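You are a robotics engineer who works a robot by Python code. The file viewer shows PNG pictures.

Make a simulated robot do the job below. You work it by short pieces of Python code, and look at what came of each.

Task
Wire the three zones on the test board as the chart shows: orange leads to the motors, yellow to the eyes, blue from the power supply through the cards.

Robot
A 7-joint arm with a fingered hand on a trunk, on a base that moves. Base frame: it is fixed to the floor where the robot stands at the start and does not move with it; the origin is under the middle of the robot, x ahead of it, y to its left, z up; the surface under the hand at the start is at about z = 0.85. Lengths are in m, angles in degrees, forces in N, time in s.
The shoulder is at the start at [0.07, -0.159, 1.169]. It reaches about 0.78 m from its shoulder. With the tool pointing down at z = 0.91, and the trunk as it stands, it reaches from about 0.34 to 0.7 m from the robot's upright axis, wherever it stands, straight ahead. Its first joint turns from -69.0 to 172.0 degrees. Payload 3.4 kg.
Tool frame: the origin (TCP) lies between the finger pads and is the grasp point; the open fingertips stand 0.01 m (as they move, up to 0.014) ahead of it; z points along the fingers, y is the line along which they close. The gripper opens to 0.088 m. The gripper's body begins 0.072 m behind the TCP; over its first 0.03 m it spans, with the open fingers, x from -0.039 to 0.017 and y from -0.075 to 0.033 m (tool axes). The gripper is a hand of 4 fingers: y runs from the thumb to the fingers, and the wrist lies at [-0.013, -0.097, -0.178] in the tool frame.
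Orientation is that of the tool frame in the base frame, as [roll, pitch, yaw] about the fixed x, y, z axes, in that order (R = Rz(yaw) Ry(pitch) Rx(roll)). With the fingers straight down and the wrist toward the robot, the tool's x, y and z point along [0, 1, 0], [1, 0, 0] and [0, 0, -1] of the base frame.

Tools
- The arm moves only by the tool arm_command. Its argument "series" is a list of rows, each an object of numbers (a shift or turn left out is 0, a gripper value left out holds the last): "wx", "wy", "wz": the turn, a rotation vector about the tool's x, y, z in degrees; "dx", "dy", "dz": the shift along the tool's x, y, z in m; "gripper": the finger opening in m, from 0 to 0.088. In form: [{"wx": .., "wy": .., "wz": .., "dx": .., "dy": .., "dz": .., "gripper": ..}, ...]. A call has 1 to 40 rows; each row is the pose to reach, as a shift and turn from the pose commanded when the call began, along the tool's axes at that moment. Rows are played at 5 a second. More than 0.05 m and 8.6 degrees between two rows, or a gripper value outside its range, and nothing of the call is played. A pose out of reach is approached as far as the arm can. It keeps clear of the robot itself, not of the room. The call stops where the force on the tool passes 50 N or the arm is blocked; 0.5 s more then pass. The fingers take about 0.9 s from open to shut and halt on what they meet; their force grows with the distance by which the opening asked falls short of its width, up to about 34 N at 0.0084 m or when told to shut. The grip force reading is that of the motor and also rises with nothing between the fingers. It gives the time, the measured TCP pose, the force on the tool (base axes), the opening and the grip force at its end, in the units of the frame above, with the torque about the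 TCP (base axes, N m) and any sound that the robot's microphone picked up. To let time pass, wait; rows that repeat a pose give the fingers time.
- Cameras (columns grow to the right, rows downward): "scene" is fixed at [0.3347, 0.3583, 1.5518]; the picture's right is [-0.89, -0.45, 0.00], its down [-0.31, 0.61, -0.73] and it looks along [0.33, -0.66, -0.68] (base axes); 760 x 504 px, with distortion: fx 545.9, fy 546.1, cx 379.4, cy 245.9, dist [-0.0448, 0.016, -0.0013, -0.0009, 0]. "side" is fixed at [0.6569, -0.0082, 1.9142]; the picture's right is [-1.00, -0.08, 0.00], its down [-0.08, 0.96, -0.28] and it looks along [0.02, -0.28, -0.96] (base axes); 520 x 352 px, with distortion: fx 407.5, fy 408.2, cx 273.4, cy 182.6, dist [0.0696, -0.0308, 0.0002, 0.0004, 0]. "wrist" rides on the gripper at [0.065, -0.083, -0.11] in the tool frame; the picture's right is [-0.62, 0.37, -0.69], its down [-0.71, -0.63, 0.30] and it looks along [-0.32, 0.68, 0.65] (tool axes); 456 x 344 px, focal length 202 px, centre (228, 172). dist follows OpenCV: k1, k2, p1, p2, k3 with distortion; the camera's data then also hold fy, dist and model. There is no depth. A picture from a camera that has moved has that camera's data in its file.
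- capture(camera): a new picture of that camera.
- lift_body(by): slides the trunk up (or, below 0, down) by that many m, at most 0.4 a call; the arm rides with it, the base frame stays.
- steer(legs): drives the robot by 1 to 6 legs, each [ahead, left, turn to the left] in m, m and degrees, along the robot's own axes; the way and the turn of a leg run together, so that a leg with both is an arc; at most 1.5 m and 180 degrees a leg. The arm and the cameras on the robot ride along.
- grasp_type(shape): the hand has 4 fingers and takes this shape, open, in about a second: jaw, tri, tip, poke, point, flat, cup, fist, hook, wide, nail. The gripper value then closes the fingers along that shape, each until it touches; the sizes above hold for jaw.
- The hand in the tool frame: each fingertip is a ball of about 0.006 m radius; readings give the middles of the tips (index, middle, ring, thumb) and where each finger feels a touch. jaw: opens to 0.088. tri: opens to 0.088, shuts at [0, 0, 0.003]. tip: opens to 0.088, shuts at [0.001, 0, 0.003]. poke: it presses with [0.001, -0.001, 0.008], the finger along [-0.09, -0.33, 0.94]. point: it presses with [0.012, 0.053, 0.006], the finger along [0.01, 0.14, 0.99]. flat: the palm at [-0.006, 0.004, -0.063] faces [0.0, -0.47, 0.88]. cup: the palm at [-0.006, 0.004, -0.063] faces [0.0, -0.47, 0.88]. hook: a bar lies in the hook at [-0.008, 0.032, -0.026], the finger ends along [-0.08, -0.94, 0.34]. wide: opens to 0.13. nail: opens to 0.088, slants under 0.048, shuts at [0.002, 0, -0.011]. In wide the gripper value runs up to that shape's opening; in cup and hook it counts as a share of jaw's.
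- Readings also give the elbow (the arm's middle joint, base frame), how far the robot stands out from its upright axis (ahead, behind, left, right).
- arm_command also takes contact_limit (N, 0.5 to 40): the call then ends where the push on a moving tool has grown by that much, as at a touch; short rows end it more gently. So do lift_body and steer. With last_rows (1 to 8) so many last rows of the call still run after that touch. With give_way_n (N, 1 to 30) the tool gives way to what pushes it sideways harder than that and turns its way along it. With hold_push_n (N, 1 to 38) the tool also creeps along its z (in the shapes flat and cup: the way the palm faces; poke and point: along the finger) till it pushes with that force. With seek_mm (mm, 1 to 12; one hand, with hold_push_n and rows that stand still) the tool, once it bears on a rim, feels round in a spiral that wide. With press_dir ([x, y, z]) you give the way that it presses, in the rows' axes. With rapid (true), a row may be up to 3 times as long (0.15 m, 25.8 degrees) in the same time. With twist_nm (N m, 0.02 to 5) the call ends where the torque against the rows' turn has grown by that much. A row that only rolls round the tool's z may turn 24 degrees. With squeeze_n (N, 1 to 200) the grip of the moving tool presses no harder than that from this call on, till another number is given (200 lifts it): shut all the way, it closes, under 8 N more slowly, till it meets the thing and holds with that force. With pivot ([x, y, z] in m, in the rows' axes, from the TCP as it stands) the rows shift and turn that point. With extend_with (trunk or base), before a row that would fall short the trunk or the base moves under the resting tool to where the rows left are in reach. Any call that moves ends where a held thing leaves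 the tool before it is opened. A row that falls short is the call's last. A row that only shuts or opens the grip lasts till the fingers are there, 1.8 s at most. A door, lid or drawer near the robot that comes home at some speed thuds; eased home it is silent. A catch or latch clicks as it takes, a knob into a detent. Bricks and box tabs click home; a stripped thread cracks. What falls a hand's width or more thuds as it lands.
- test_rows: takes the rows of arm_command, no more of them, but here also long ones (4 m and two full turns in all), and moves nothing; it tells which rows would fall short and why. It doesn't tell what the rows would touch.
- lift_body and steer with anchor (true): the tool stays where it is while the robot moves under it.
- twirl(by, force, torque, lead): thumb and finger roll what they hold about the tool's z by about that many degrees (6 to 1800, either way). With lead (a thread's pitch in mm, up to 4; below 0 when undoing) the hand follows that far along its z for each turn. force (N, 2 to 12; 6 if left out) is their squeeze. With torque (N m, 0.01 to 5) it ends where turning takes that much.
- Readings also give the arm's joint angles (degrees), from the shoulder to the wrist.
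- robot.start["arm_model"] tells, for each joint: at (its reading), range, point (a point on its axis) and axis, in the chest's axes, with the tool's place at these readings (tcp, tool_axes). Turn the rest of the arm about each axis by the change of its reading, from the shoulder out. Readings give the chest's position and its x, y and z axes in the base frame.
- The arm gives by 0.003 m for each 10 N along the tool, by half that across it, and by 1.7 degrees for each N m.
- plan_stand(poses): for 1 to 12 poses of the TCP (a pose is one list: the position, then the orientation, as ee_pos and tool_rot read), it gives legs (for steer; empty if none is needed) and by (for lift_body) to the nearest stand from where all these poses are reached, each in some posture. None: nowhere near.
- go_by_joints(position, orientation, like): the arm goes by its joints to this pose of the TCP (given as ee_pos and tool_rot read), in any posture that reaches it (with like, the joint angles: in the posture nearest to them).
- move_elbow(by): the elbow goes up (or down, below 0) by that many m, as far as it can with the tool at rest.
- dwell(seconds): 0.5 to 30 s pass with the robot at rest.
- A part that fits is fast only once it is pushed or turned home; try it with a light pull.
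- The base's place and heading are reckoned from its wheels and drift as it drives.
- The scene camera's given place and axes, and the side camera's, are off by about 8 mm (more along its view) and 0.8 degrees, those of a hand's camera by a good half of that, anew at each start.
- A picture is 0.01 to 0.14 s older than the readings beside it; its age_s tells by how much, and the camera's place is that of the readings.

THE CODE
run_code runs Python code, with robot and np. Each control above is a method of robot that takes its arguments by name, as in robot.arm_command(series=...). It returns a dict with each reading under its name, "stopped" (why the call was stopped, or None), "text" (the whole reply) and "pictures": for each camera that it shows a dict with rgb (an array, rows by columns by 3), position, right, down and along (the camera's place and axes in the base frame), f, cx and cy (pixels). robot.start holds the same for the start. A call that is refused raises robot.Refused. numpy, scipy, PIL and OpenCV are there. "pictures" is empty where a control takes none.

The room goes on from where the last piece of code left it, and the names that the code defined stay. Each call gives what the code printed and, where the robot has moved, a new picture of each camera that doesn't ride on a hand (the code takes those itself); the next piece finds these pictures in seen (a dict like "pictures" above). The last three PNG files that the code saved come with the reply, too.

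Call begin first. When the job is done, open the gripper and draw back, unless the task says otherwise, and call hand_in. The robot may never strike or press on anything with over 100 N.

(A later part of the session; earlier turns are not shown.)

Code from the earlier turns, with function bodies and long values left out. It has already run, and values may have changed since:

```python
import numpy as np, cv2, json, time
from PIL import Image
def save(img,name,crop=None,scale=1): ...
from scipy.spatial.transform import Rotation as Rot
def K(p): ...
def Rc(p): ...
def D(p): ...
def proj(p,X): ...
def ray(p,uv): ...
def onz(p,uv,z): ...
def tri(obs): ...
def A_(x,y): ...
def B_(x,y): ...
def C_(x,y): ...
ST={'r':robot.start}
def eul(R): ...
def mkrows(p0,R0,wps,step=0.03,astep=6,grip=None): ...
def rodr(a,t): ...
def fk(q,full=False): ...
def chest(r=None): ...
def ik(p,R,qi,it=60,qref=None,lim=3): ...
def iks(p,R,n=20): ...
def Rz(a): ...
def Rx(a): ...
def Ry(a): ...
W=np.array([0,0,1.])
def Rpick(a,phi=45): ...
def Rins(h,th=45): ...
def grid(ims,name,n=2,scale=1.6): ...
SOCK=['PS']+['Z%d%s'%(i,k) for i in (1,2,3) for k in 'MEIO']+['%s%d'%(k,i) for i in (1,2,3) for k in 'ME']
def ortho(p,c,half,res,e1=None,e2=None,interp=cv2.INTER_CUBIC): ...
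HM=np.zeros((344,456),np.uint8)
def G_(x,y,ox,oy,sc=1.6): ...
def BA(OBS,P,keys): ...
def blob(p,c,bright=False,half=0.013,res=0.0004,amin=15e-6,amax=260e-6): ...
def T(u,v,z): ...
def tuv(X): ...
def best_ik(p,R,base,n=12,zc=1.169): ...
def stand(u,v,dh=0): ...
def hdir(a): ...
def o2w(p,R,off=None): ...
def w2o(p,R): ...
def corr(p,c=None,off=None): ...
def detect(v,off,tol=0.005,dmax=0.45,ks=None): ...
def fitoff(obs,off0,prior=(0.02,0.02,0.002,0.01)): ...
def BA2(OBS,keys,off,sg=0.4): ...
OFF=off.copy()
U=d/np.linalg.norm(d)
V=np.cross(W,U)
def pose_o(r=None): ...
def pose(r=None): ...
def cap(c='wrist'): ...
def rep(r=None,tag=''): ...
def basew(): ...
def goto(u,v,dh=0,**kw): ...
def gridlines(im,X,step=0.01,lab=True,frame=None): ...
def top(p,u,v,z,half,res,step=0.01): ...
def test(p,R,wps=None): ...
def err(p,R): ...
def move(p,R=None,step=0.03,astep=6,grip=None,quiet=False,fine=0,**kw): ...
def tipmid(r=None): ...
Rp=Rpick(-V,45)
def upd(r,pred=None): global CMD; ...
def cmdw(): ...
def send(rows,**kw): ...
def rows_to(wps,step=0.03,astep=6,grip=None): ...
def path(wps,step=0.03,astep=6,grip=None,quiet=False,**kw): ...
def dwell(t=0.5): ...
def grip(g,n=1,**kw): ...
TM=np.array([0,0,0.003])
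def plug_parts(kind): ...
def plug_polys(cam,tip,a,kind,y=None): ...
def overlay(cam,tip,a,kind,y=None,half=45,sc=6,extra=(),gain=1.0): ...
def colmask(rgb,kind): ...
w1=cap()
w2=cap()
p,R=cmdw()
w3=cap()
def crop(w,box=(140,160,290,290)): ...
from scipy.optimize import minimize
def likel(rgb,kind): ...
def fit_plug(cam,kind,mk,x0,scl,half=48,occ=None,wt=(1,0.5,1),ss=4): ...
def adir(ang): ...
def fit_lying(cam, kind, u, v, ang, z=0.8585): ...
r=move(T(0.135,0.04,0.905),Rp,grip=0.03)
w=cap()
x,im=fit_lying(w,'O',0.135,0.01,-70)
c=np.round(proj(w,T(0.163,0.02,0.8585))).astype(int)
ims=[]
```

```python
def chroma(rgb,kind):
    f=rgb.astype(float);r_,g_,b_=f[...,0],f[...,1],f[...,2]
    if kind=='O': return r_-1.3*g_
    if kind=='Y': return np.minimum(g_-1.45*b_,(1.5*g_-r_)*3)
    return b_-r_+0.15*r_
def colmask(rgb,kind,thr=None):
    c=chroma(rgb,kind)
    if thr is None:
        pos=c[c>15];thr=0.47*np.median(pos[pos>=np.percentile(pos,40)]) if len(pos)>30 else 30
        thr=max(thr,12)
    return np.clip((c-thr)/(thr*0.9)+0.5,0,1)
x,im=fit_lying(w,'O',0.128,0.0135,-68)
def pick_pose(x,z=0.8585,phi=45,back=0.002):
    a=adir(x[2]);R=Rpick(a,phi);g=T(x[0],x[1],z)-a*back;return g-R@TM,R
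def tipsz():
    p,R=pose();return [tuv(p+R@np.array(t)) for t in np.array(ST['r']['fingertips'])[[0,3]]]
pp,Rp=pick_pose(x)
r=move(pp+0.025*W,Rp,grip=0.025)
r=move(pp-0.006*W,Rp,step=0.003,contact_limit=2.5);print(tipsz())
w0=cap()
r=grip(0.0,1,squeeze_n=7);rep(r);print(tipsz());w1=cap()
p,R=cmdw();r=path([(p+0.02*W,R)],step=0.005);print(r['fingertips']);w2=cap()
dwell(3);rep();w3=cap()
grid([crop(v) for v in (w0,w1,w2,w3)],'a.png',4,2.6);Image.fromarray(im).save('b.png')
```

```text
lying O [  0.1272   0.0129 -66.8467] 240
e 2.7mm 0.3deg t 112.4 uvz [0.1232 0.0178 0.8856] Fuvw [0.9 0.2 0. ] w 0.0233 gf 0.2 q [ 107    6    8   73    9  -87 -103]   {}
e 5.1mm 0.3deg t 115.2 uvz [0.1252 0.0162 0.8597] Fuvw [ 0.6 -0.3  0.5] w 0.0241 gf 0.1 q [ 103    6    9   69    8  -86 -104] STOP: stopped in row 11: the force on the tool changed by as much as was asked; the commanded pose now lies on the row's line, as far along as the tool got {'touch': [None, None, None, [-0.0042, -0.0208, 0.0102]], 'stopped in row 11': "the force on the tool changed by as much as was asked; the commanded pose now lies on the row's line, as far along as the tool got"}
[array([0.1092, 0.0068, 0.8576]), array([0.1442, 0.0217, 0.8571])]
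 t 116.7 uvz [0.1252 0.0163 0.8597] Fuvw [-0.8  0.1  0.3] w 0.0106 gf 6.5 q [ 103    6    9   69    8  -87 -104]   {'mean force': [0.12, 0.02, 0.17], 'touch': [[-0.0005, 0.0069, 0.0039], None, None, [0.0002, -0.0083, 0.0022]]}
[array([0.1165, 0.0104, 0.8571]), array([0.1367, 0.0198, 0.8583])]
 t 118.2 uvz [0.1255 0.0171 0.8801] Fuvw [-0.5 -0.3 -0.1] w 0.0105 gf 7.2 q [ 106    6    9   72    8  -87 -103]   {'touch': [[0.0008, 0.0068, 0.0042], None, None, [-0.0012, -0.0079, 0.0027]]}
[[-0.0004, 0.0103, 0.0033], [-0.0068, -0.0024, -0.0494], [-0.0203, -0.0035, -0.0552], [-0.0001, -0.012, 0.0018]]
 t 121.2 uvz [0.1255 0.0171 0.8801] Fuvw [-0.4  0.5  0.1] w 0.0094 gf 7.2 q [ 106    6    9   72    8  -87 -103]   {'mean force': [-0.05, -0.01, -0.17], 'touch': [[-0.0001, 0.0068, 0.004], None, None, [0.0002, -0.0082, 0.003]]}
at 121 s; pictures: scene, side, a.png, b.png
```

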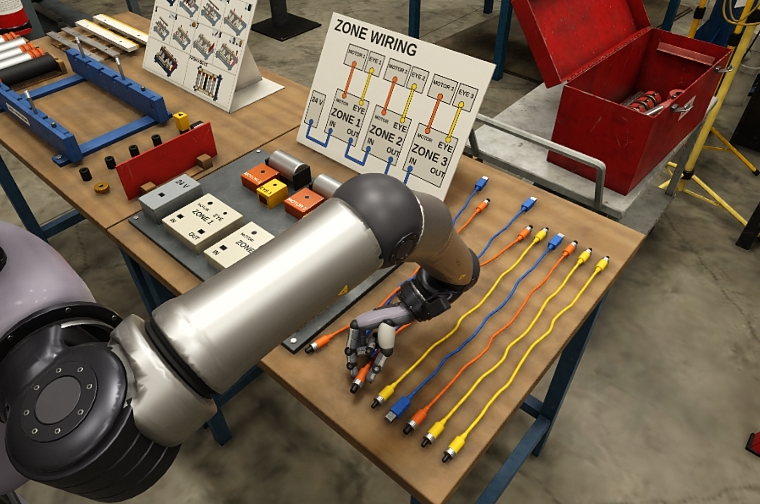

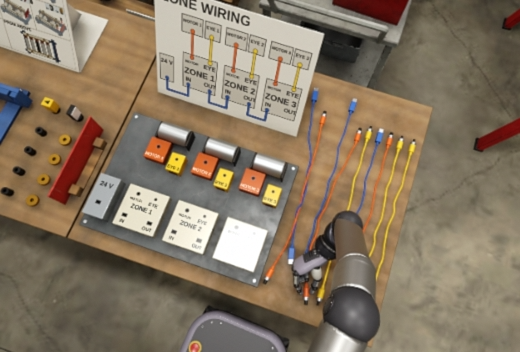

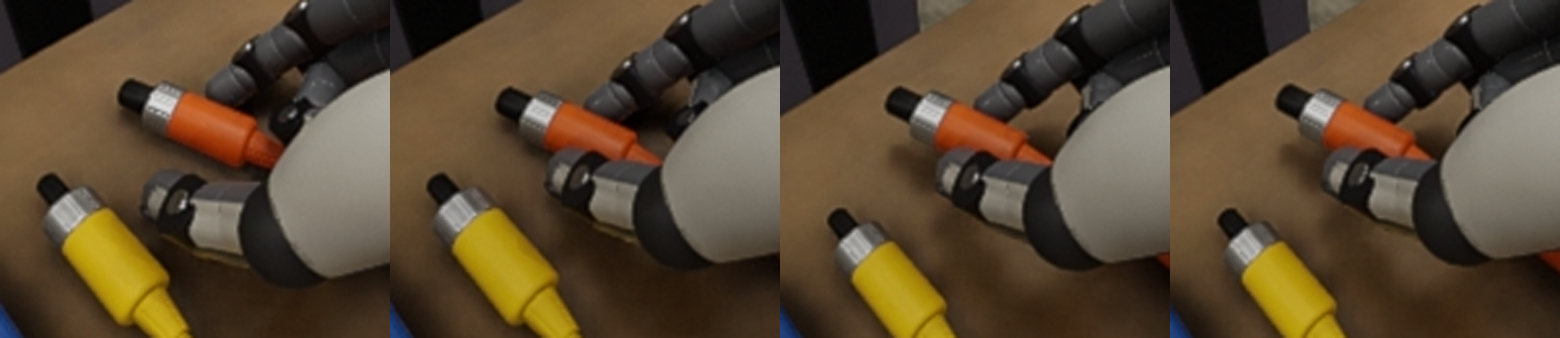

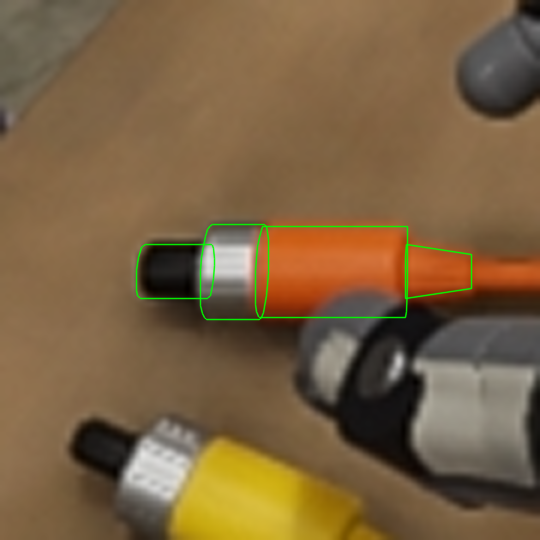

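```python
def touchmid():
    t=ST['r'].get('touch')
    if t and t[0] and t[3]: return (np.array(t[0])+np.array(t[3]))/2
    return tipmid()
HH=np.zeros((344,456),np.uint8)
cv2.fillPoly(HH,[np.array([(196,218),(200,244),(240,265),(270,285),(335,255),(380,344),(456,344),(456,205),(380,155),(305,128),(250,150),(215,180),(212,200),(235,205),(235,212),(215,212)])],1)
IH={}
def fit_hand(w,kind,x0=None,ymid=None,show=True):
    p,R=w['tool'];ymid=touchmid()[1] if ymid is None else ymid
    def loc(x): 
        a=np.array([np.sin(np.radians(x[2])),0,np.cos(np.radians(x[2]))]);return np.array([x[0],ymid,x[1]])+a*0.025,a
    def mk(x):
        t,a=loc(x);return p+R@t,R@a,R[:,1]
    x0=IH.get('x',[0.0015,0.0045,45]) if x0 is None else x0
    x,sc=fit_plug(w,kind,mk,x0,np.array([0.003,0.003,10]),occ=HH)
    t,a=loc(x);IH.update(x=x,tip=t,a=a,kind=kind)
    m=touchmid();d=m-t;off_=d-a*(d@a)
    print('inhand',x,'tip',t,'score',round(sc),'grasp at s=%.1f off=%.1f'%(-d@a*1000,(off_@np.cross([0,1,0],a))*1000))
    return overlay(w,*mk(x)[:2],kind,R[:,1],half=40,sc=4,gain=1.3)
ims=[fit_hand(w3,'O',[0.0015,0.0045,45])]
p,R=cmdw();a0=adir(x[2])
for i,(ph,dz,dv) in enumerate([(30,0.03,0.005),(0,0.05,0.02),(-25,0.07,0.035),(-45,0.09,0.05)]):
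    r=move(p+dz*W-a0*dv,Rpick(a0,ph),step=0.01,astep=4)
    w=cap();ims.append(fit_hand(w,'O'))
    if r['stopped']:break
grid(ims,'a.png',5,1)
c=cap('scene');save(c['rgb'],'b.png',(280,180,560,420),4)
```

```text
inhand [ 0.0039  0.0032 55.169 ] tip [ 0.0245 -0.0007  0.0175] score 282 grasp at s=28.0 off=-2.4
e 1.2mm 0.2deg t 122.5 uvz [0.1223 0.0212 0.9103] Fuvw [ 0.4  0.1 -0.1] w 0.0094 gf 7.3 q [ 120   12   10   87    7  -74 -110]   {'touch': [[0.0005, 0.0071, 0.0046], None, None, [0.0002, -0.0076, 0.0031]]}
inhand [ 0.0026  0.0038 56.9618] tip [ 0.0236 -0.0002  0.0174] score 270 grasp at s=26.8 off=-1.3
e 1.9mm 0.5deg t 124.8 uvz [0.1187 0.0354 0.931 ] Fuvw [-1.1 -0.3  0. ] w 0.0094 gf 6.9 q [ 136   26   11  108    6  -48 -127]   {'touch': [[0.0006, 0.008, 0.0039], None, None, [0.0002, -0.008, 0.0038]]}
inhand [ 0.004   0.0042 59.8131] tip [0.0256 0.     0.0168] score 250 grasp at s=28.3 off=-1.5
e 0.9mm 0.1deg t 126.7 uvz [0.1111 0.0478 0.9497] Fuvw [ 0.3 -0.6 -0.1] w 0.0094 gf 7.7 q [ 144   44   11  121    1  -30 -141]   {'touch': [[0.0002, 0.007, 0.0041], None, None, [-0.001, -0.0081, 0.0023]]}
inhand [ 0.0043  0.0042 64.9944] tip [ 0.027  -0.0005  0.0147] score 222 grasp at s=29.7 off=-1.1
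e 2.4mm 0.1deg t 128.7 uvz [0.105  0.0601 0.9703] Fuvw [ 0.8  0.5 -0.8] w 0.0094 gf 6.9 q [ 147   62   11  128   -5  -21 -154]   {'touch': [[0.0004, 0.007, 0.0038], None, None, [-0.0015, -0.0076, 0.0031]]}
inhand [ 0.0047  0.0065 62.9231] tip [ 0.027  -0.0003  0.0178] score 242 grasp at s=31.1 off=0.3
at 129 s; pictures: scene, side, a.png, b.png
```

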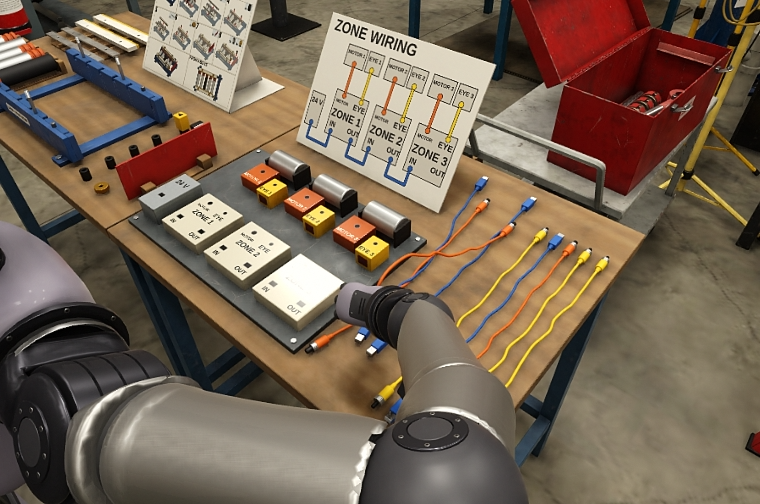

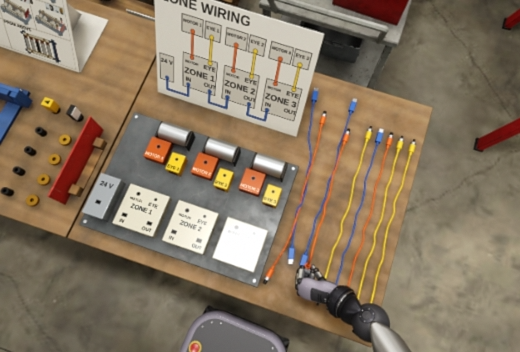

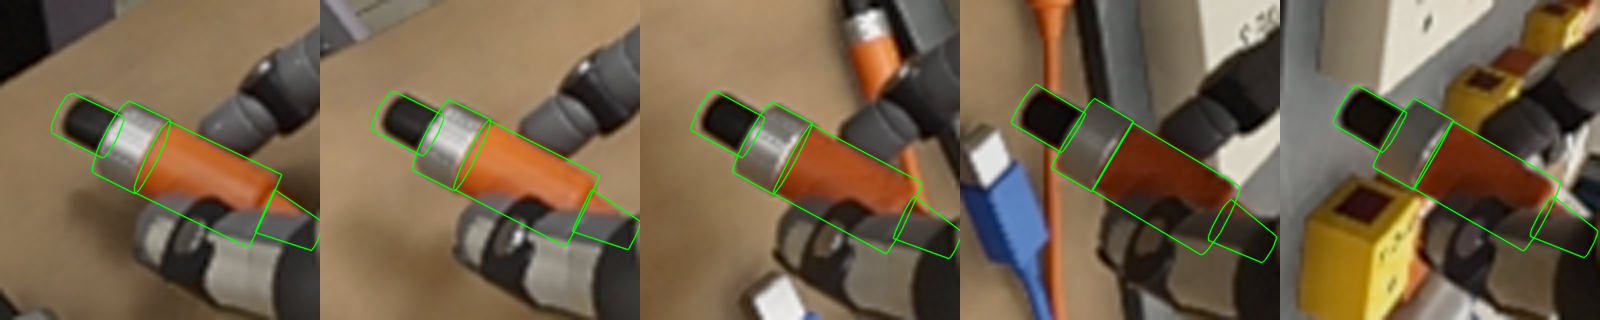

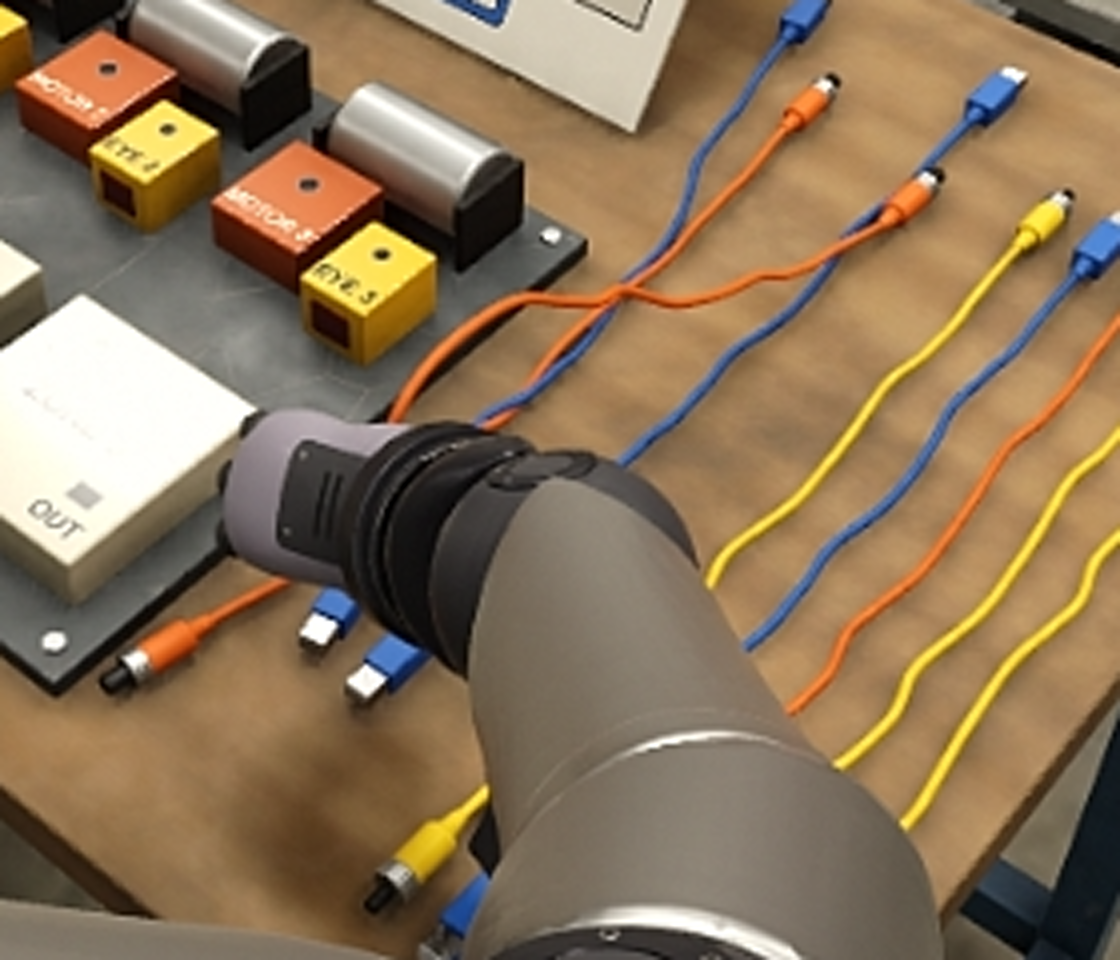

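```python
def localize(w,tol=0.006,search=0.0,prior=(0.01,0.01,0.001,0.004),dmax=0.45,ks=None,verbose=True):
    global OFF
    v=w['raw'];off=OFF.copy()
    if search:
        best=[]
        for dx in np.arange(-search,search+1e-6,0.006):
            for dy in np.arange(-search,search+1e-6,0.006):
                o_=off+np.array([dx,dy,0,0]);best.append((len(detect(v,o_,0.006,dmax,ks=ks or SOCK)),-np.hypot(dx,dy),dx,dy))
        b=max(best);off=off+np.array([b[2],b[3],0,0])
    ob=detect(v,off,tol,dmax,ks=ks or SOCK)
    if len(ob)<2: print('localize: too few',[o[1] for o in ob]);return w
    o1,e=fitoff(ob,off,prior);ob2=detect(v,o1,0.003,dmax,ks=ks or SOCK)
    if len(ob2)>=2: ob=ob2;o1,e=fitoff(ob,off,prior)
    if verbose: print('loc',[o[1] for o in ob],'rms %.2f'%e,'d uvz',np.round(np.array([U,V,W])@(o1-OFF)[:3]*1000,1),'dyaw %.2f'%np.degrees(o1[3]-OFF[3]))
    OFF=o1;v['off']=OFF.copy();return corr(v)
w=localize(w,search=0.012)
Rr=Rins(adir(30),45);print(test(T(0.12,0.13,0.98),Rr))
r=move(T(0.12,0.13,0.98),Rr,step=0.015,astep=5)
w=cap();c=cap('scene');im=fit_hand(w,'O')
p,R=pose();im2=overlay(c,p+R@IH['tip'],R@IH['a'],'O',half=40,sc=8)
Image.fromarray(np.hstack([cv2.resize(im,(640,640)),im2])).save('a.png');save(w['rgb'],'b.png',None,2)
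```

```text
loc ['Z2E', 'Z2O', 'Z3M', 'Z3E', 'Z3I', 'Z3O'] rms 0.10 d uvz [4.2 1.8 1.3] dyaw -0.02
every row is in reach
e 1.6mm 0.1deg t 132.6 uvz [0.1186 0.1305 0.9794] Fuvw [-0.2 -0.   0.6] w 0.0094 gf 7.1 q [ 128   30   39  131   38   70 -111]   {'touch': [[0.0008, 0.0065, 0.0044], None, None, [0.0, -0.0072, 0.0038]]}
inhand [ 0.0021  0.0065 68.5273] tip [ 0.0253 -0.0004  0.0157] score 237 grasp at s=27.4 off=1.6
at 133 s; pictures: scene, side, a.png, b.png
```

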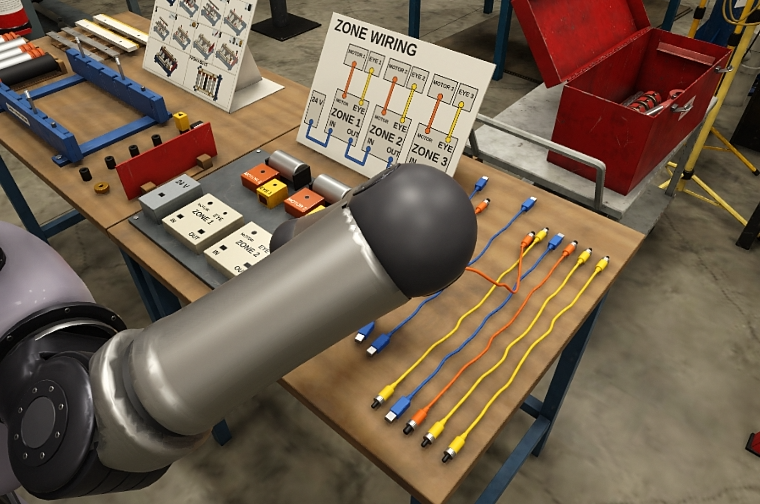

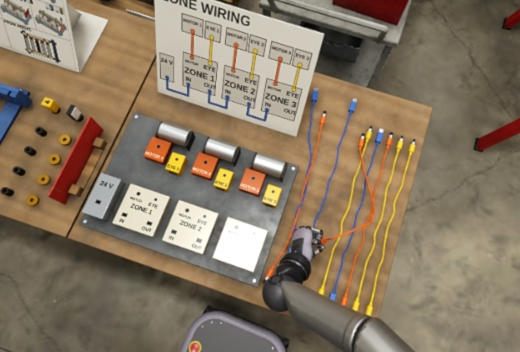

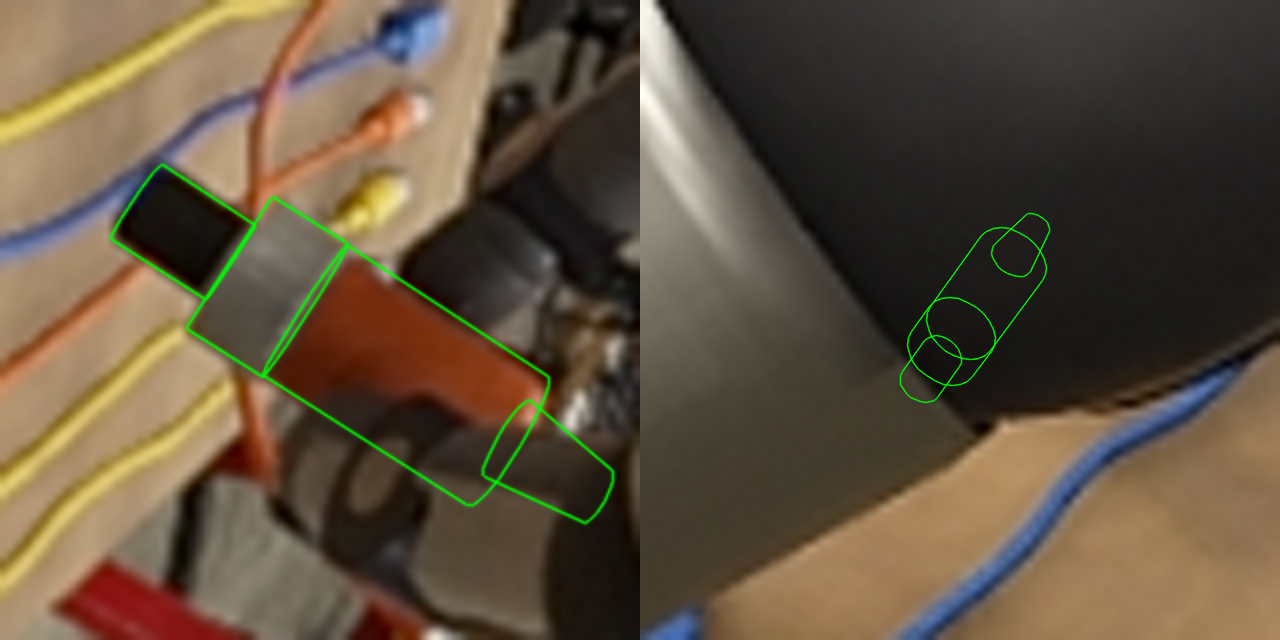

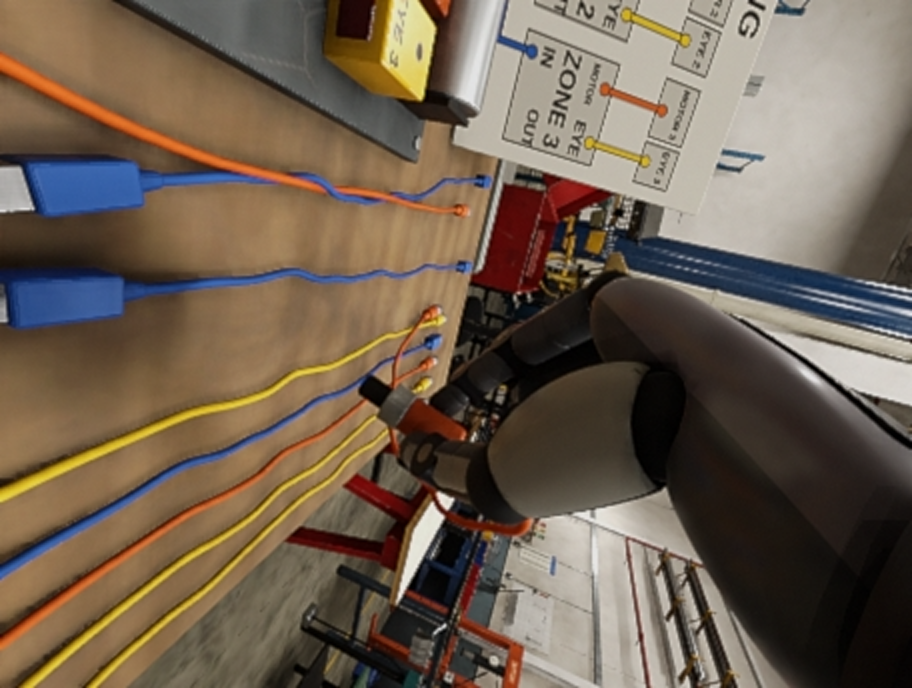

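```python
ims=[]
dwell(10);rep();w=cap();ims.append(fit_hand(w,'O'))
r=grip(0.0,3,squeeze_n=12);rep(r);w=cap();ims.append(fit_hand(w,'O'))
dwell(5);rep();w=cap();ims.append(fit_hand(w,'O'))
r=upd(robot.move_elbow(by=-0.2));rep(r);print(r['elbow'])
w=cap();ims.append(fit_hand(w,'O'))
grid(ims,'a.png',4,1.2)
c=cap('scene');p,R=pose();im2=overlay(c,p+R@IH['tip'],R@IH['a'],'O',half=60,sc=6);Image.fromarray(im2).save('b.png')
```

```text
t 142.8 uvz [0.1189 0.1306 0.979 ] Fuvw [ 0.4 -0.1  0.3] w 0.0096 gf 7.3 q [ 128   30   39  131   38   70 -111]   {'mean force': [-0.04, 0.1, -0.17], 'touch': [[-0.0003, 0.0065, 0.0043], None, None, [0.0002, -0.0071, 0.0048]]}
inhand [ 0.0035  0.0045 67.6682] tip [ 0.0266 -0.0003  0.014 ] score 247 grasp at s=28.3 off=-1.4
 t 144.3 uvz [0.1196 0.1305 0.9809] Fuvw [0.  0.4 0.8] w 0.0095 gf 12.2 q [ 128   30   39  131   38   70 -112]   {'mean force': [0.14, 0.11, -0.25], 'touch': [[0.0024, 0.0063, 0.0033], None, None, [-0.0006, -0.0076, 0.0028]]}
inhand [ 0.0041  0.0068 63.5443] tip [ 0.0265 -0.0006  0.0179] score 260 grasp at s=29.5 off=1.9
 t 149.6 uvz [0.1196 0.1306 0.9809] Fuvw [-0.3  0.4 -0.3] w 0.008 gf 11.8 q [ 128   30   39  131   38   70 -112]   {'mean force': [-0.02, -0.02, -0.25], 'touch': [[0.0013, 0.0066, 0.0035], None, None, [0.0018, -0.0087, 0.0044]]}
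inhand [ 0.0066  0.0049 76.5438] tip [ 0.0309 -0.001   0.0107] score 182 grasp at s=30.1 off=-0.2
 t 151.5 uvz [0.1198 0.1311 0.9794] Fuvw [-0.3  0.4  0.5] w 0.0079 gf 11.7 q [  94   49   79  131   31   88 -140]   {'touch': [[0.0006, 0.0065, 0.0041], None, None, [-0.0003, -0.0062, 0.0043]]}
[0.3971, 0.0729, 1.1552]
inhand [ 0.002   0.0064 67.3066] tip [0.025  0.0001 0.016 ] score 238 grasp at s=27.5 off=1.3
at 151 s; pictures: scene, side, a.png, b.png
```

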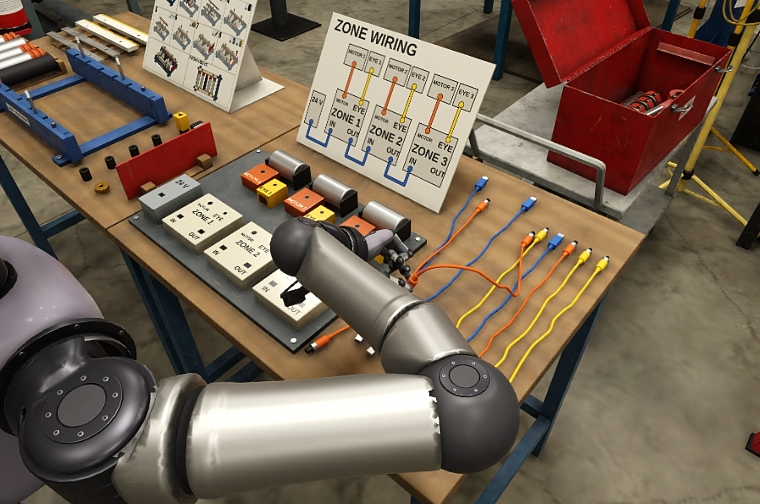

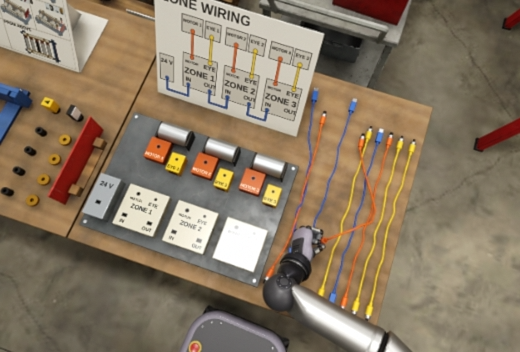

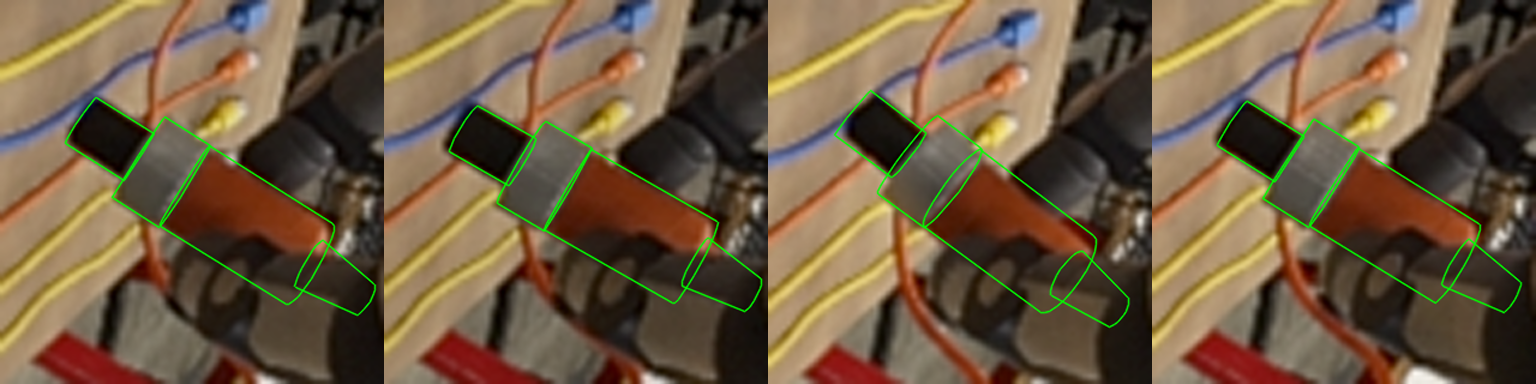

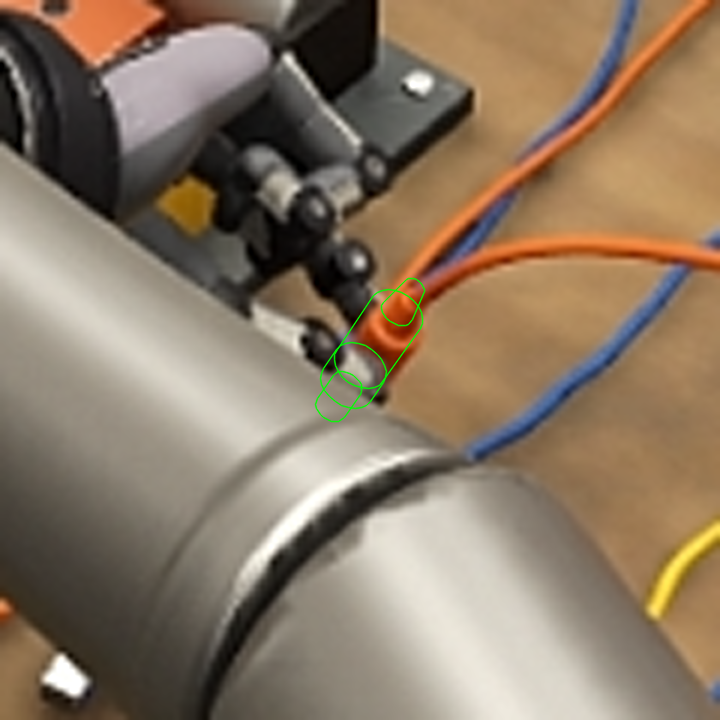

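```python
Rr=Rins(adir(5),45);print(test(T(0.2,0.2,1.02),Rr))
r=move(T(0.2,0.2,1.02),Rr,step=0.015,astep=5)
w=cap();c=cap('scene');d=cap('side')
def zoom(cam,X,half=30,sc=10,gain=1.3):
    cc=np.round(proj(cam,X)).astype(int);x0,y0=cc-half
    im=np.pad(cam['rgb'],((200,200),(200,200),(0,0)))[y0+200:y0+200+2*half,x0+200:x0+200+2*half]
    im=(255*(im/255.)**(1/gain)).astype(np.uint8);print('zoom origin',x0,y0,'scale',sc)
    return cv2.resize(im,None,fx=sc,fy=sc,interpolation=cv2.INTER_CUBIC)
p,R=pose()
Image.fromarray(np.hstack([zoom(c,p,35,10),zoom(w,p+R@np.array([0.008,0,0.005]),35,10)])).save('a.png')
Image.fromarray(np.hstack([overlay(c,p+R@IH['tip'],R@IH['a'],'O',half=35,sc=7,extra=[p+R@np.array(t) for t in ST['r']['fingertips']]),overlay(d,p+R@IH['tip'],R@IH['a'],'O',half=35,sc=7)])).save('b.png')
```

```text
every row is in reach
e 2.2mm 0.4deg t 153.5 uvz [0.2021 0.2001 1.0193] Fuvw [-1.   0.1 -0.4] w 0.008 gf 12.2 q [  97   45   82  108   39   94 -141]   {'touch': [[0.0014, 0.0058, 0.0042], None, None, [0.0016, -0.0078, 0.0033]]}
zoom origin 450 226 scale 10
zoom origin 171 173 scale 10
at 154 s; pictures: scene, side, a.png, b.png
```

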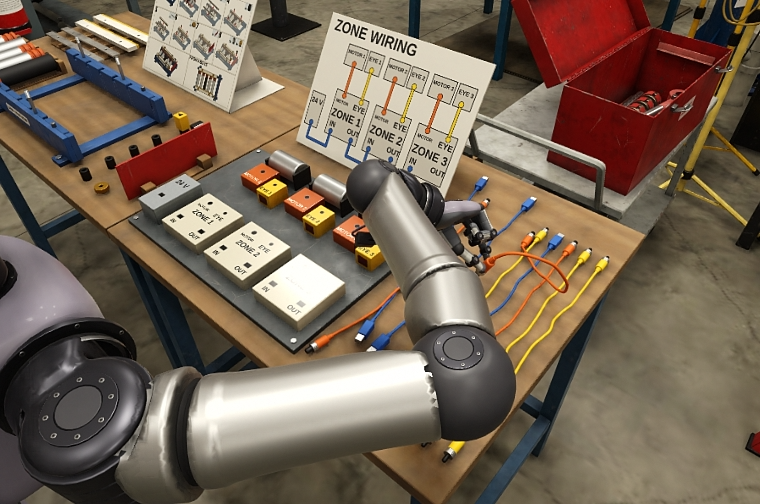

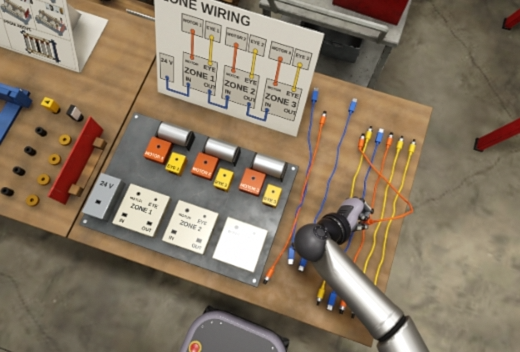

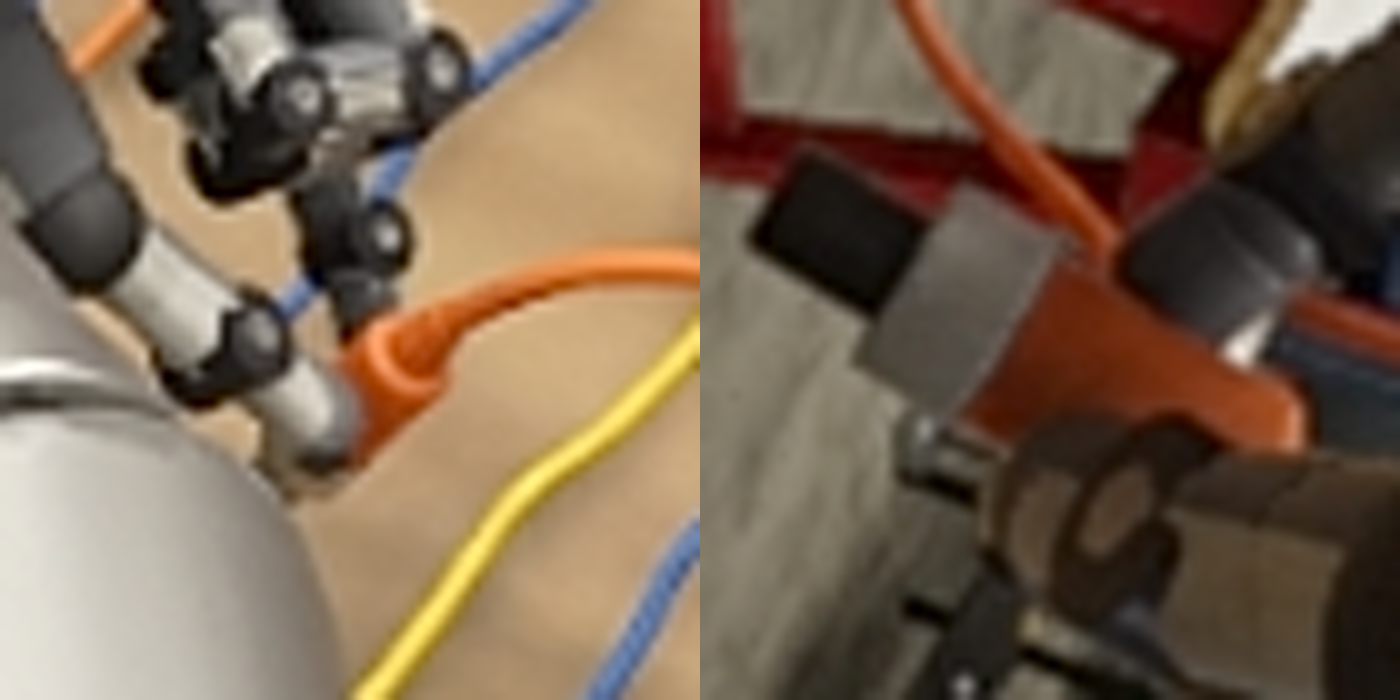

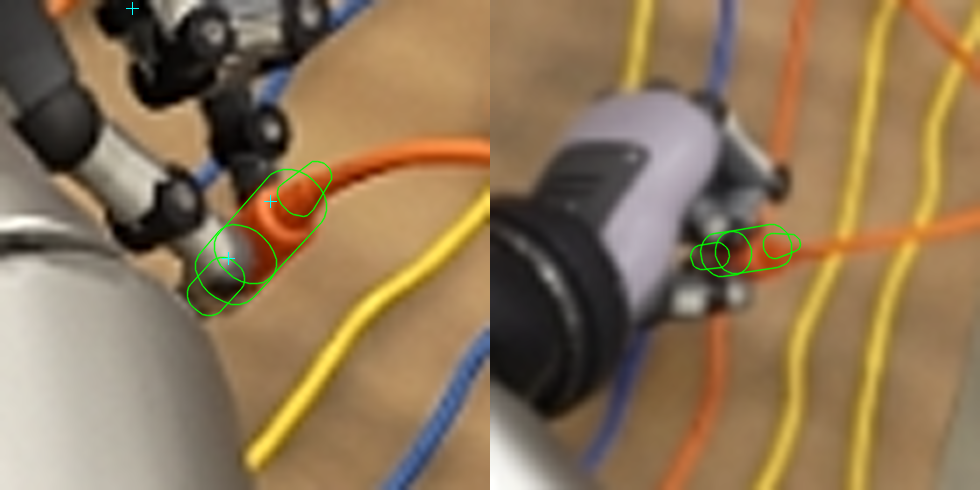

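```python
def rotto(a,b):
    a=a/np.linalg.norm(a);b=b/np.linalg.norm(b);c=np.cross(a,b);n=np.linalg.norm(c)
    return np.eye(3) if n<1e-9 else Rot.from_rotvec(c/n*np.arctan2(n,a@b)).as_matrix()
def Rcarry(h,th,lean=0,ld=0):
    # plug's rear leans by 'lean' degrees toward table direction ld
    a=-W*np.cos(np.radians(lean))-adir(ld)*np.sin(np.radians(lean))
    return rotto(-W,a)@Rins(adir(h),th)
wps=[(T(0.14,0.2,1.10),Rcarry(45,62,25,0)),(T(0.08,0.2,1.2),Rcarry(80,62,25,0)),(T(0.04,0.17,1.30),Rcarry(85,62,25,0))]
r=upd(robot.move_elbow(by=0.15));rep(r)
print(test(None,None,wps))
```

```text
t 155.6 uvz [0.2018 0.1999 1.0189] Fuvw [ 0.2  0.2 -0.3] w 0.0086 gf 12.1 q [ 136   23   32  108   64   66 -118]   {'touch': [[0.0027, 0.0071, 0.0039], None, None, [0.0026, -0.0075, 0.0032]]}
every row is in reach
at 156 s; pictures: scene, side
```

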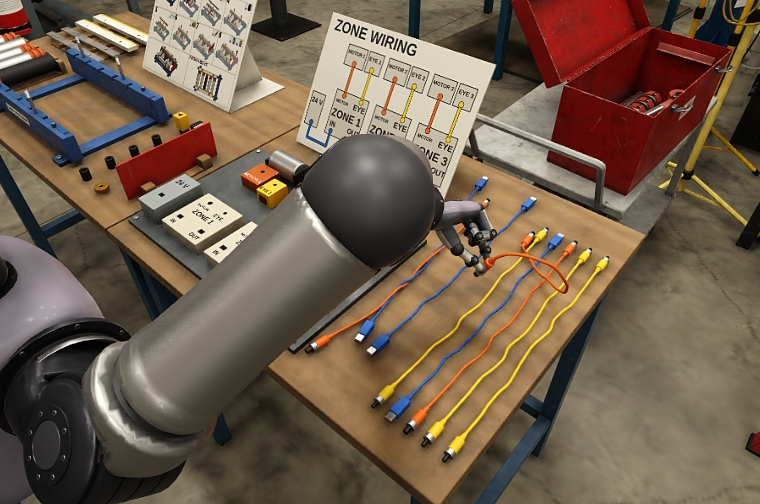

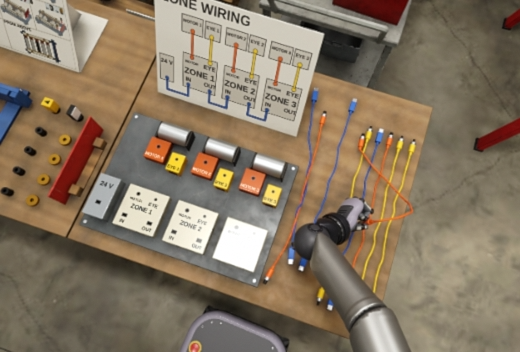

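```python
ims=[];cs=[]
for wp in wps:
    r=path([wp],step=0.012,astep=4)
    w=cap();ims.append(fit_hand(w,'O',[0.003,0.005,66]));cs.append(cap('scene')['rgb'][60:400,300:700])
    if r['stopped']:break
grid(ims,'a.png',3,1);grid(cs,'b.png',3,1.2)
```

```text
t 158.6 uvz [0.1383 0.1992 1.1027] Fuvw [-0.1  0.3  0.2] w 0.0091 gf 5.1 q [ 150   44   32  125   34   40 -119]   {'touch': [[0.001, 0.0062, 0.0035], None, None, [0.0015, -0.0069, 0.0035]]}
inhand [ 0.0048  0.0055 77.6202] tip [ 0.0292 -0.0004  0.0108] score 141 grasp at s=28.9 off=1.2
 t 161.3 uvz [0.0789 0.1985 1.2004] Fuvw [0.7 0.4 0. ] w 0.0106 gf 5.1 q [ 151   55   40  119   18    8 -128]   {'touch': [[0.0016, 0.0043, 0.0037], None, None, [0.001, -0.0078, 0.0035]]}
inhand [ 0.0054  0.0031 85.6366] tip [ 0.0304 -0.0017  0.005 ] score 233 grasp at s=29.1 off=-0.9
 t 164.3 uvz [0.0451 0.1737 1.2879] Fuvw [ 0.7 -0.6  0.4] w 0.0001 gf 4.4 q [ 167   44   35  115   25    0 -120] STOP: stopped in row 10: the held thing left the tool; the commanded pose is now the measured one {'heard': 'thud', 'stopped in row 10': 'the held thing left the tool; the commanded pose is now the measured one'}
inhand [ -0.0009   0.0147 118.7477] tip [ 0.021  -0.0001  0.0027] score -3 grasp at s=17.9 off=10.4
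at 165 s; pictures: scene, side, a.png, b.png
```

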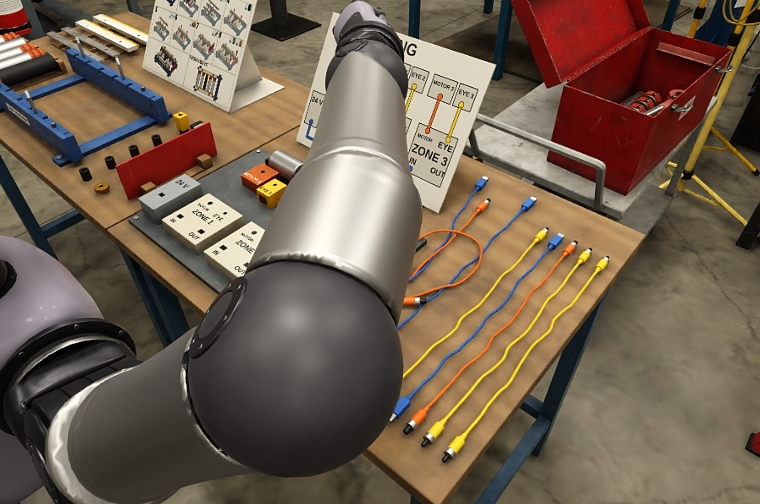

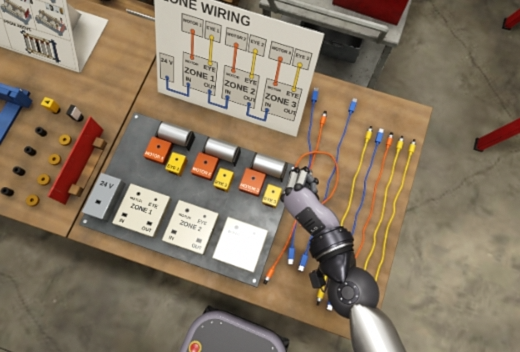

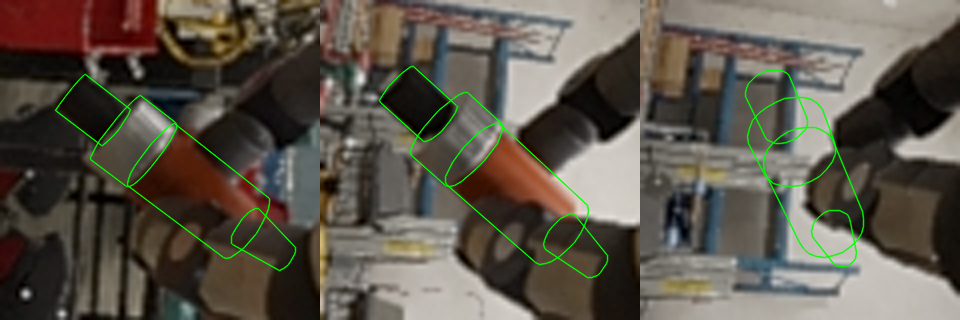

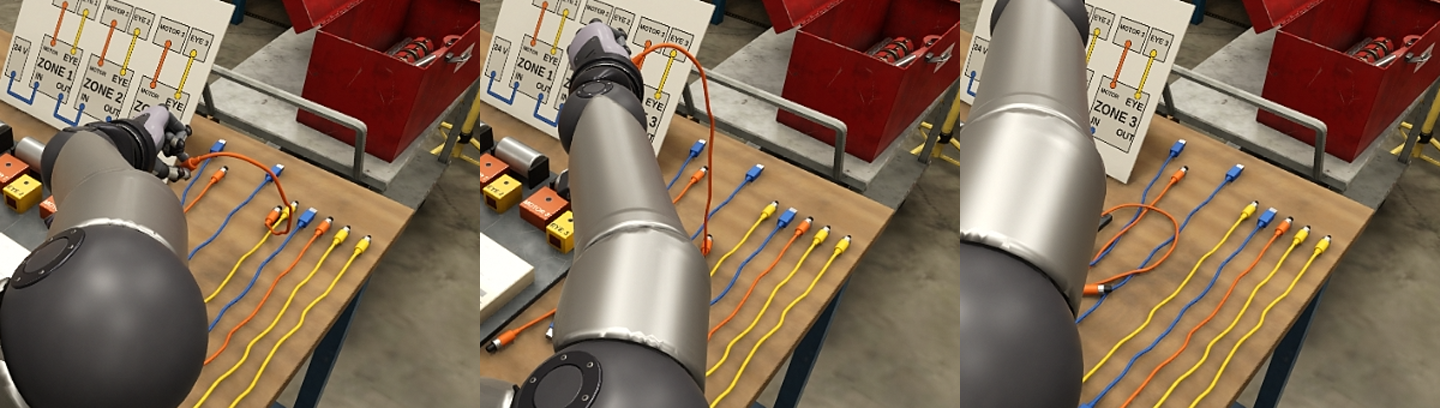

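```python
r=move(T(-0.12,0.1,1.15),Rpick(adir(200),20),grip=0.04)
c=cap('scene');d=cap('side')
Image.fromarray(top(d,0.1,0.27,0.857,(0.25,0.33),0.0007,0.05)).save('a.png')
Image.fromarray(top(c,0.1,0.27,0.857,(0.25,0.33),0.0007,0.05)).save('b.png')
```

```text
e 4.0mm 0.2deg t 168.7 uvz [-0.1234  0.0985  1.1512] Fuvw [ 0.7  0.  -0.4] w 0.0394 gf 0.0 q [ 144   20   61  104  119   39 -120]   {}
at 169 s; pictures: scene, side, a.png, b.png
```

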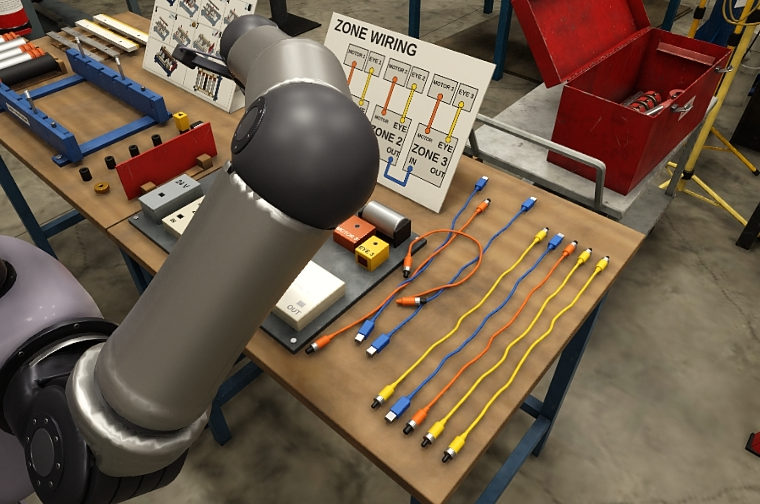

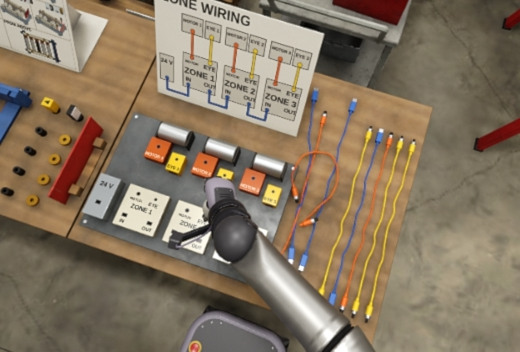

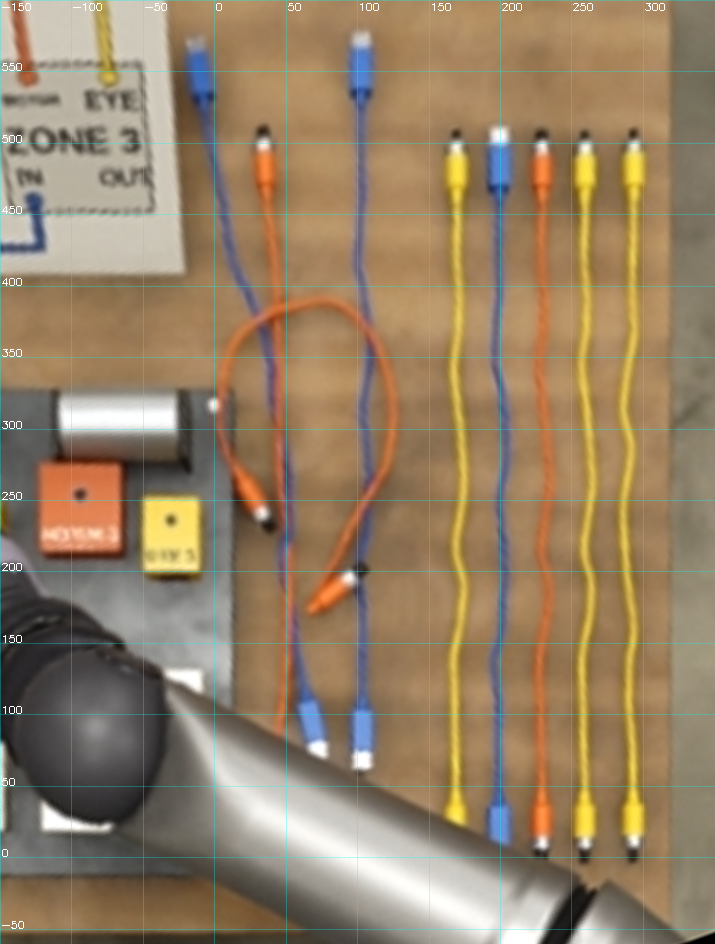

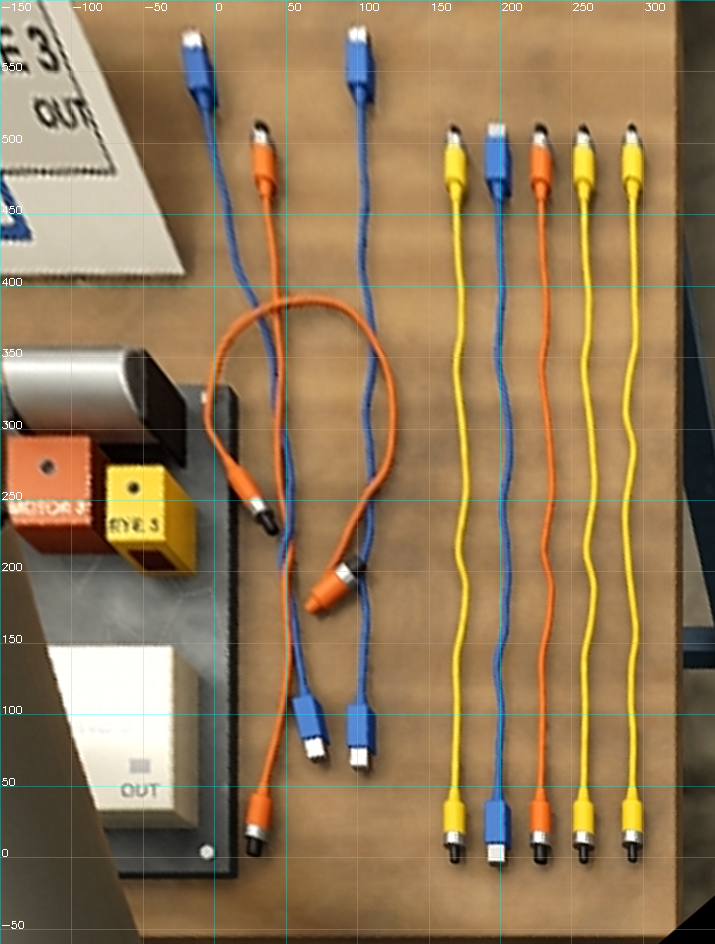

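```python
r=upd(robot.grasp_type(shape='tri'));grip(0.03,1,squeeze_n=200)
Rv=Rpick(adir(205),0)
wps=[(T(0.03,0.15,1.05),Rv),(T(0.11,0.205,0.93),Rv)]
print(test(None,None,wps))
r=path(wps)
w=cap();w=localize(w);save(w['rgb'],'a.png',None,2.5)
x,im=fit_lying(w,'O',0.085,0.188,25);Image.fromarray(im).save('b.png')
```

```text
every row is in reach
 t 174.2 uvz [0.111  0.205  0.9286] Fuvw [-0.4 -0.7  0.6] w 0.0278 gf 0.1 q [ 124   36   35  100   91   21 -144]   {}
loc ['M3', 'E3'] rms 0.06 d uvz [ 2.9 -4.2 -0.2] dyaw -0.01
lying O [ 0.0864  0.1876 38.1314] 318
at 174 s; pictures: scene, side, a.png, b.png
```

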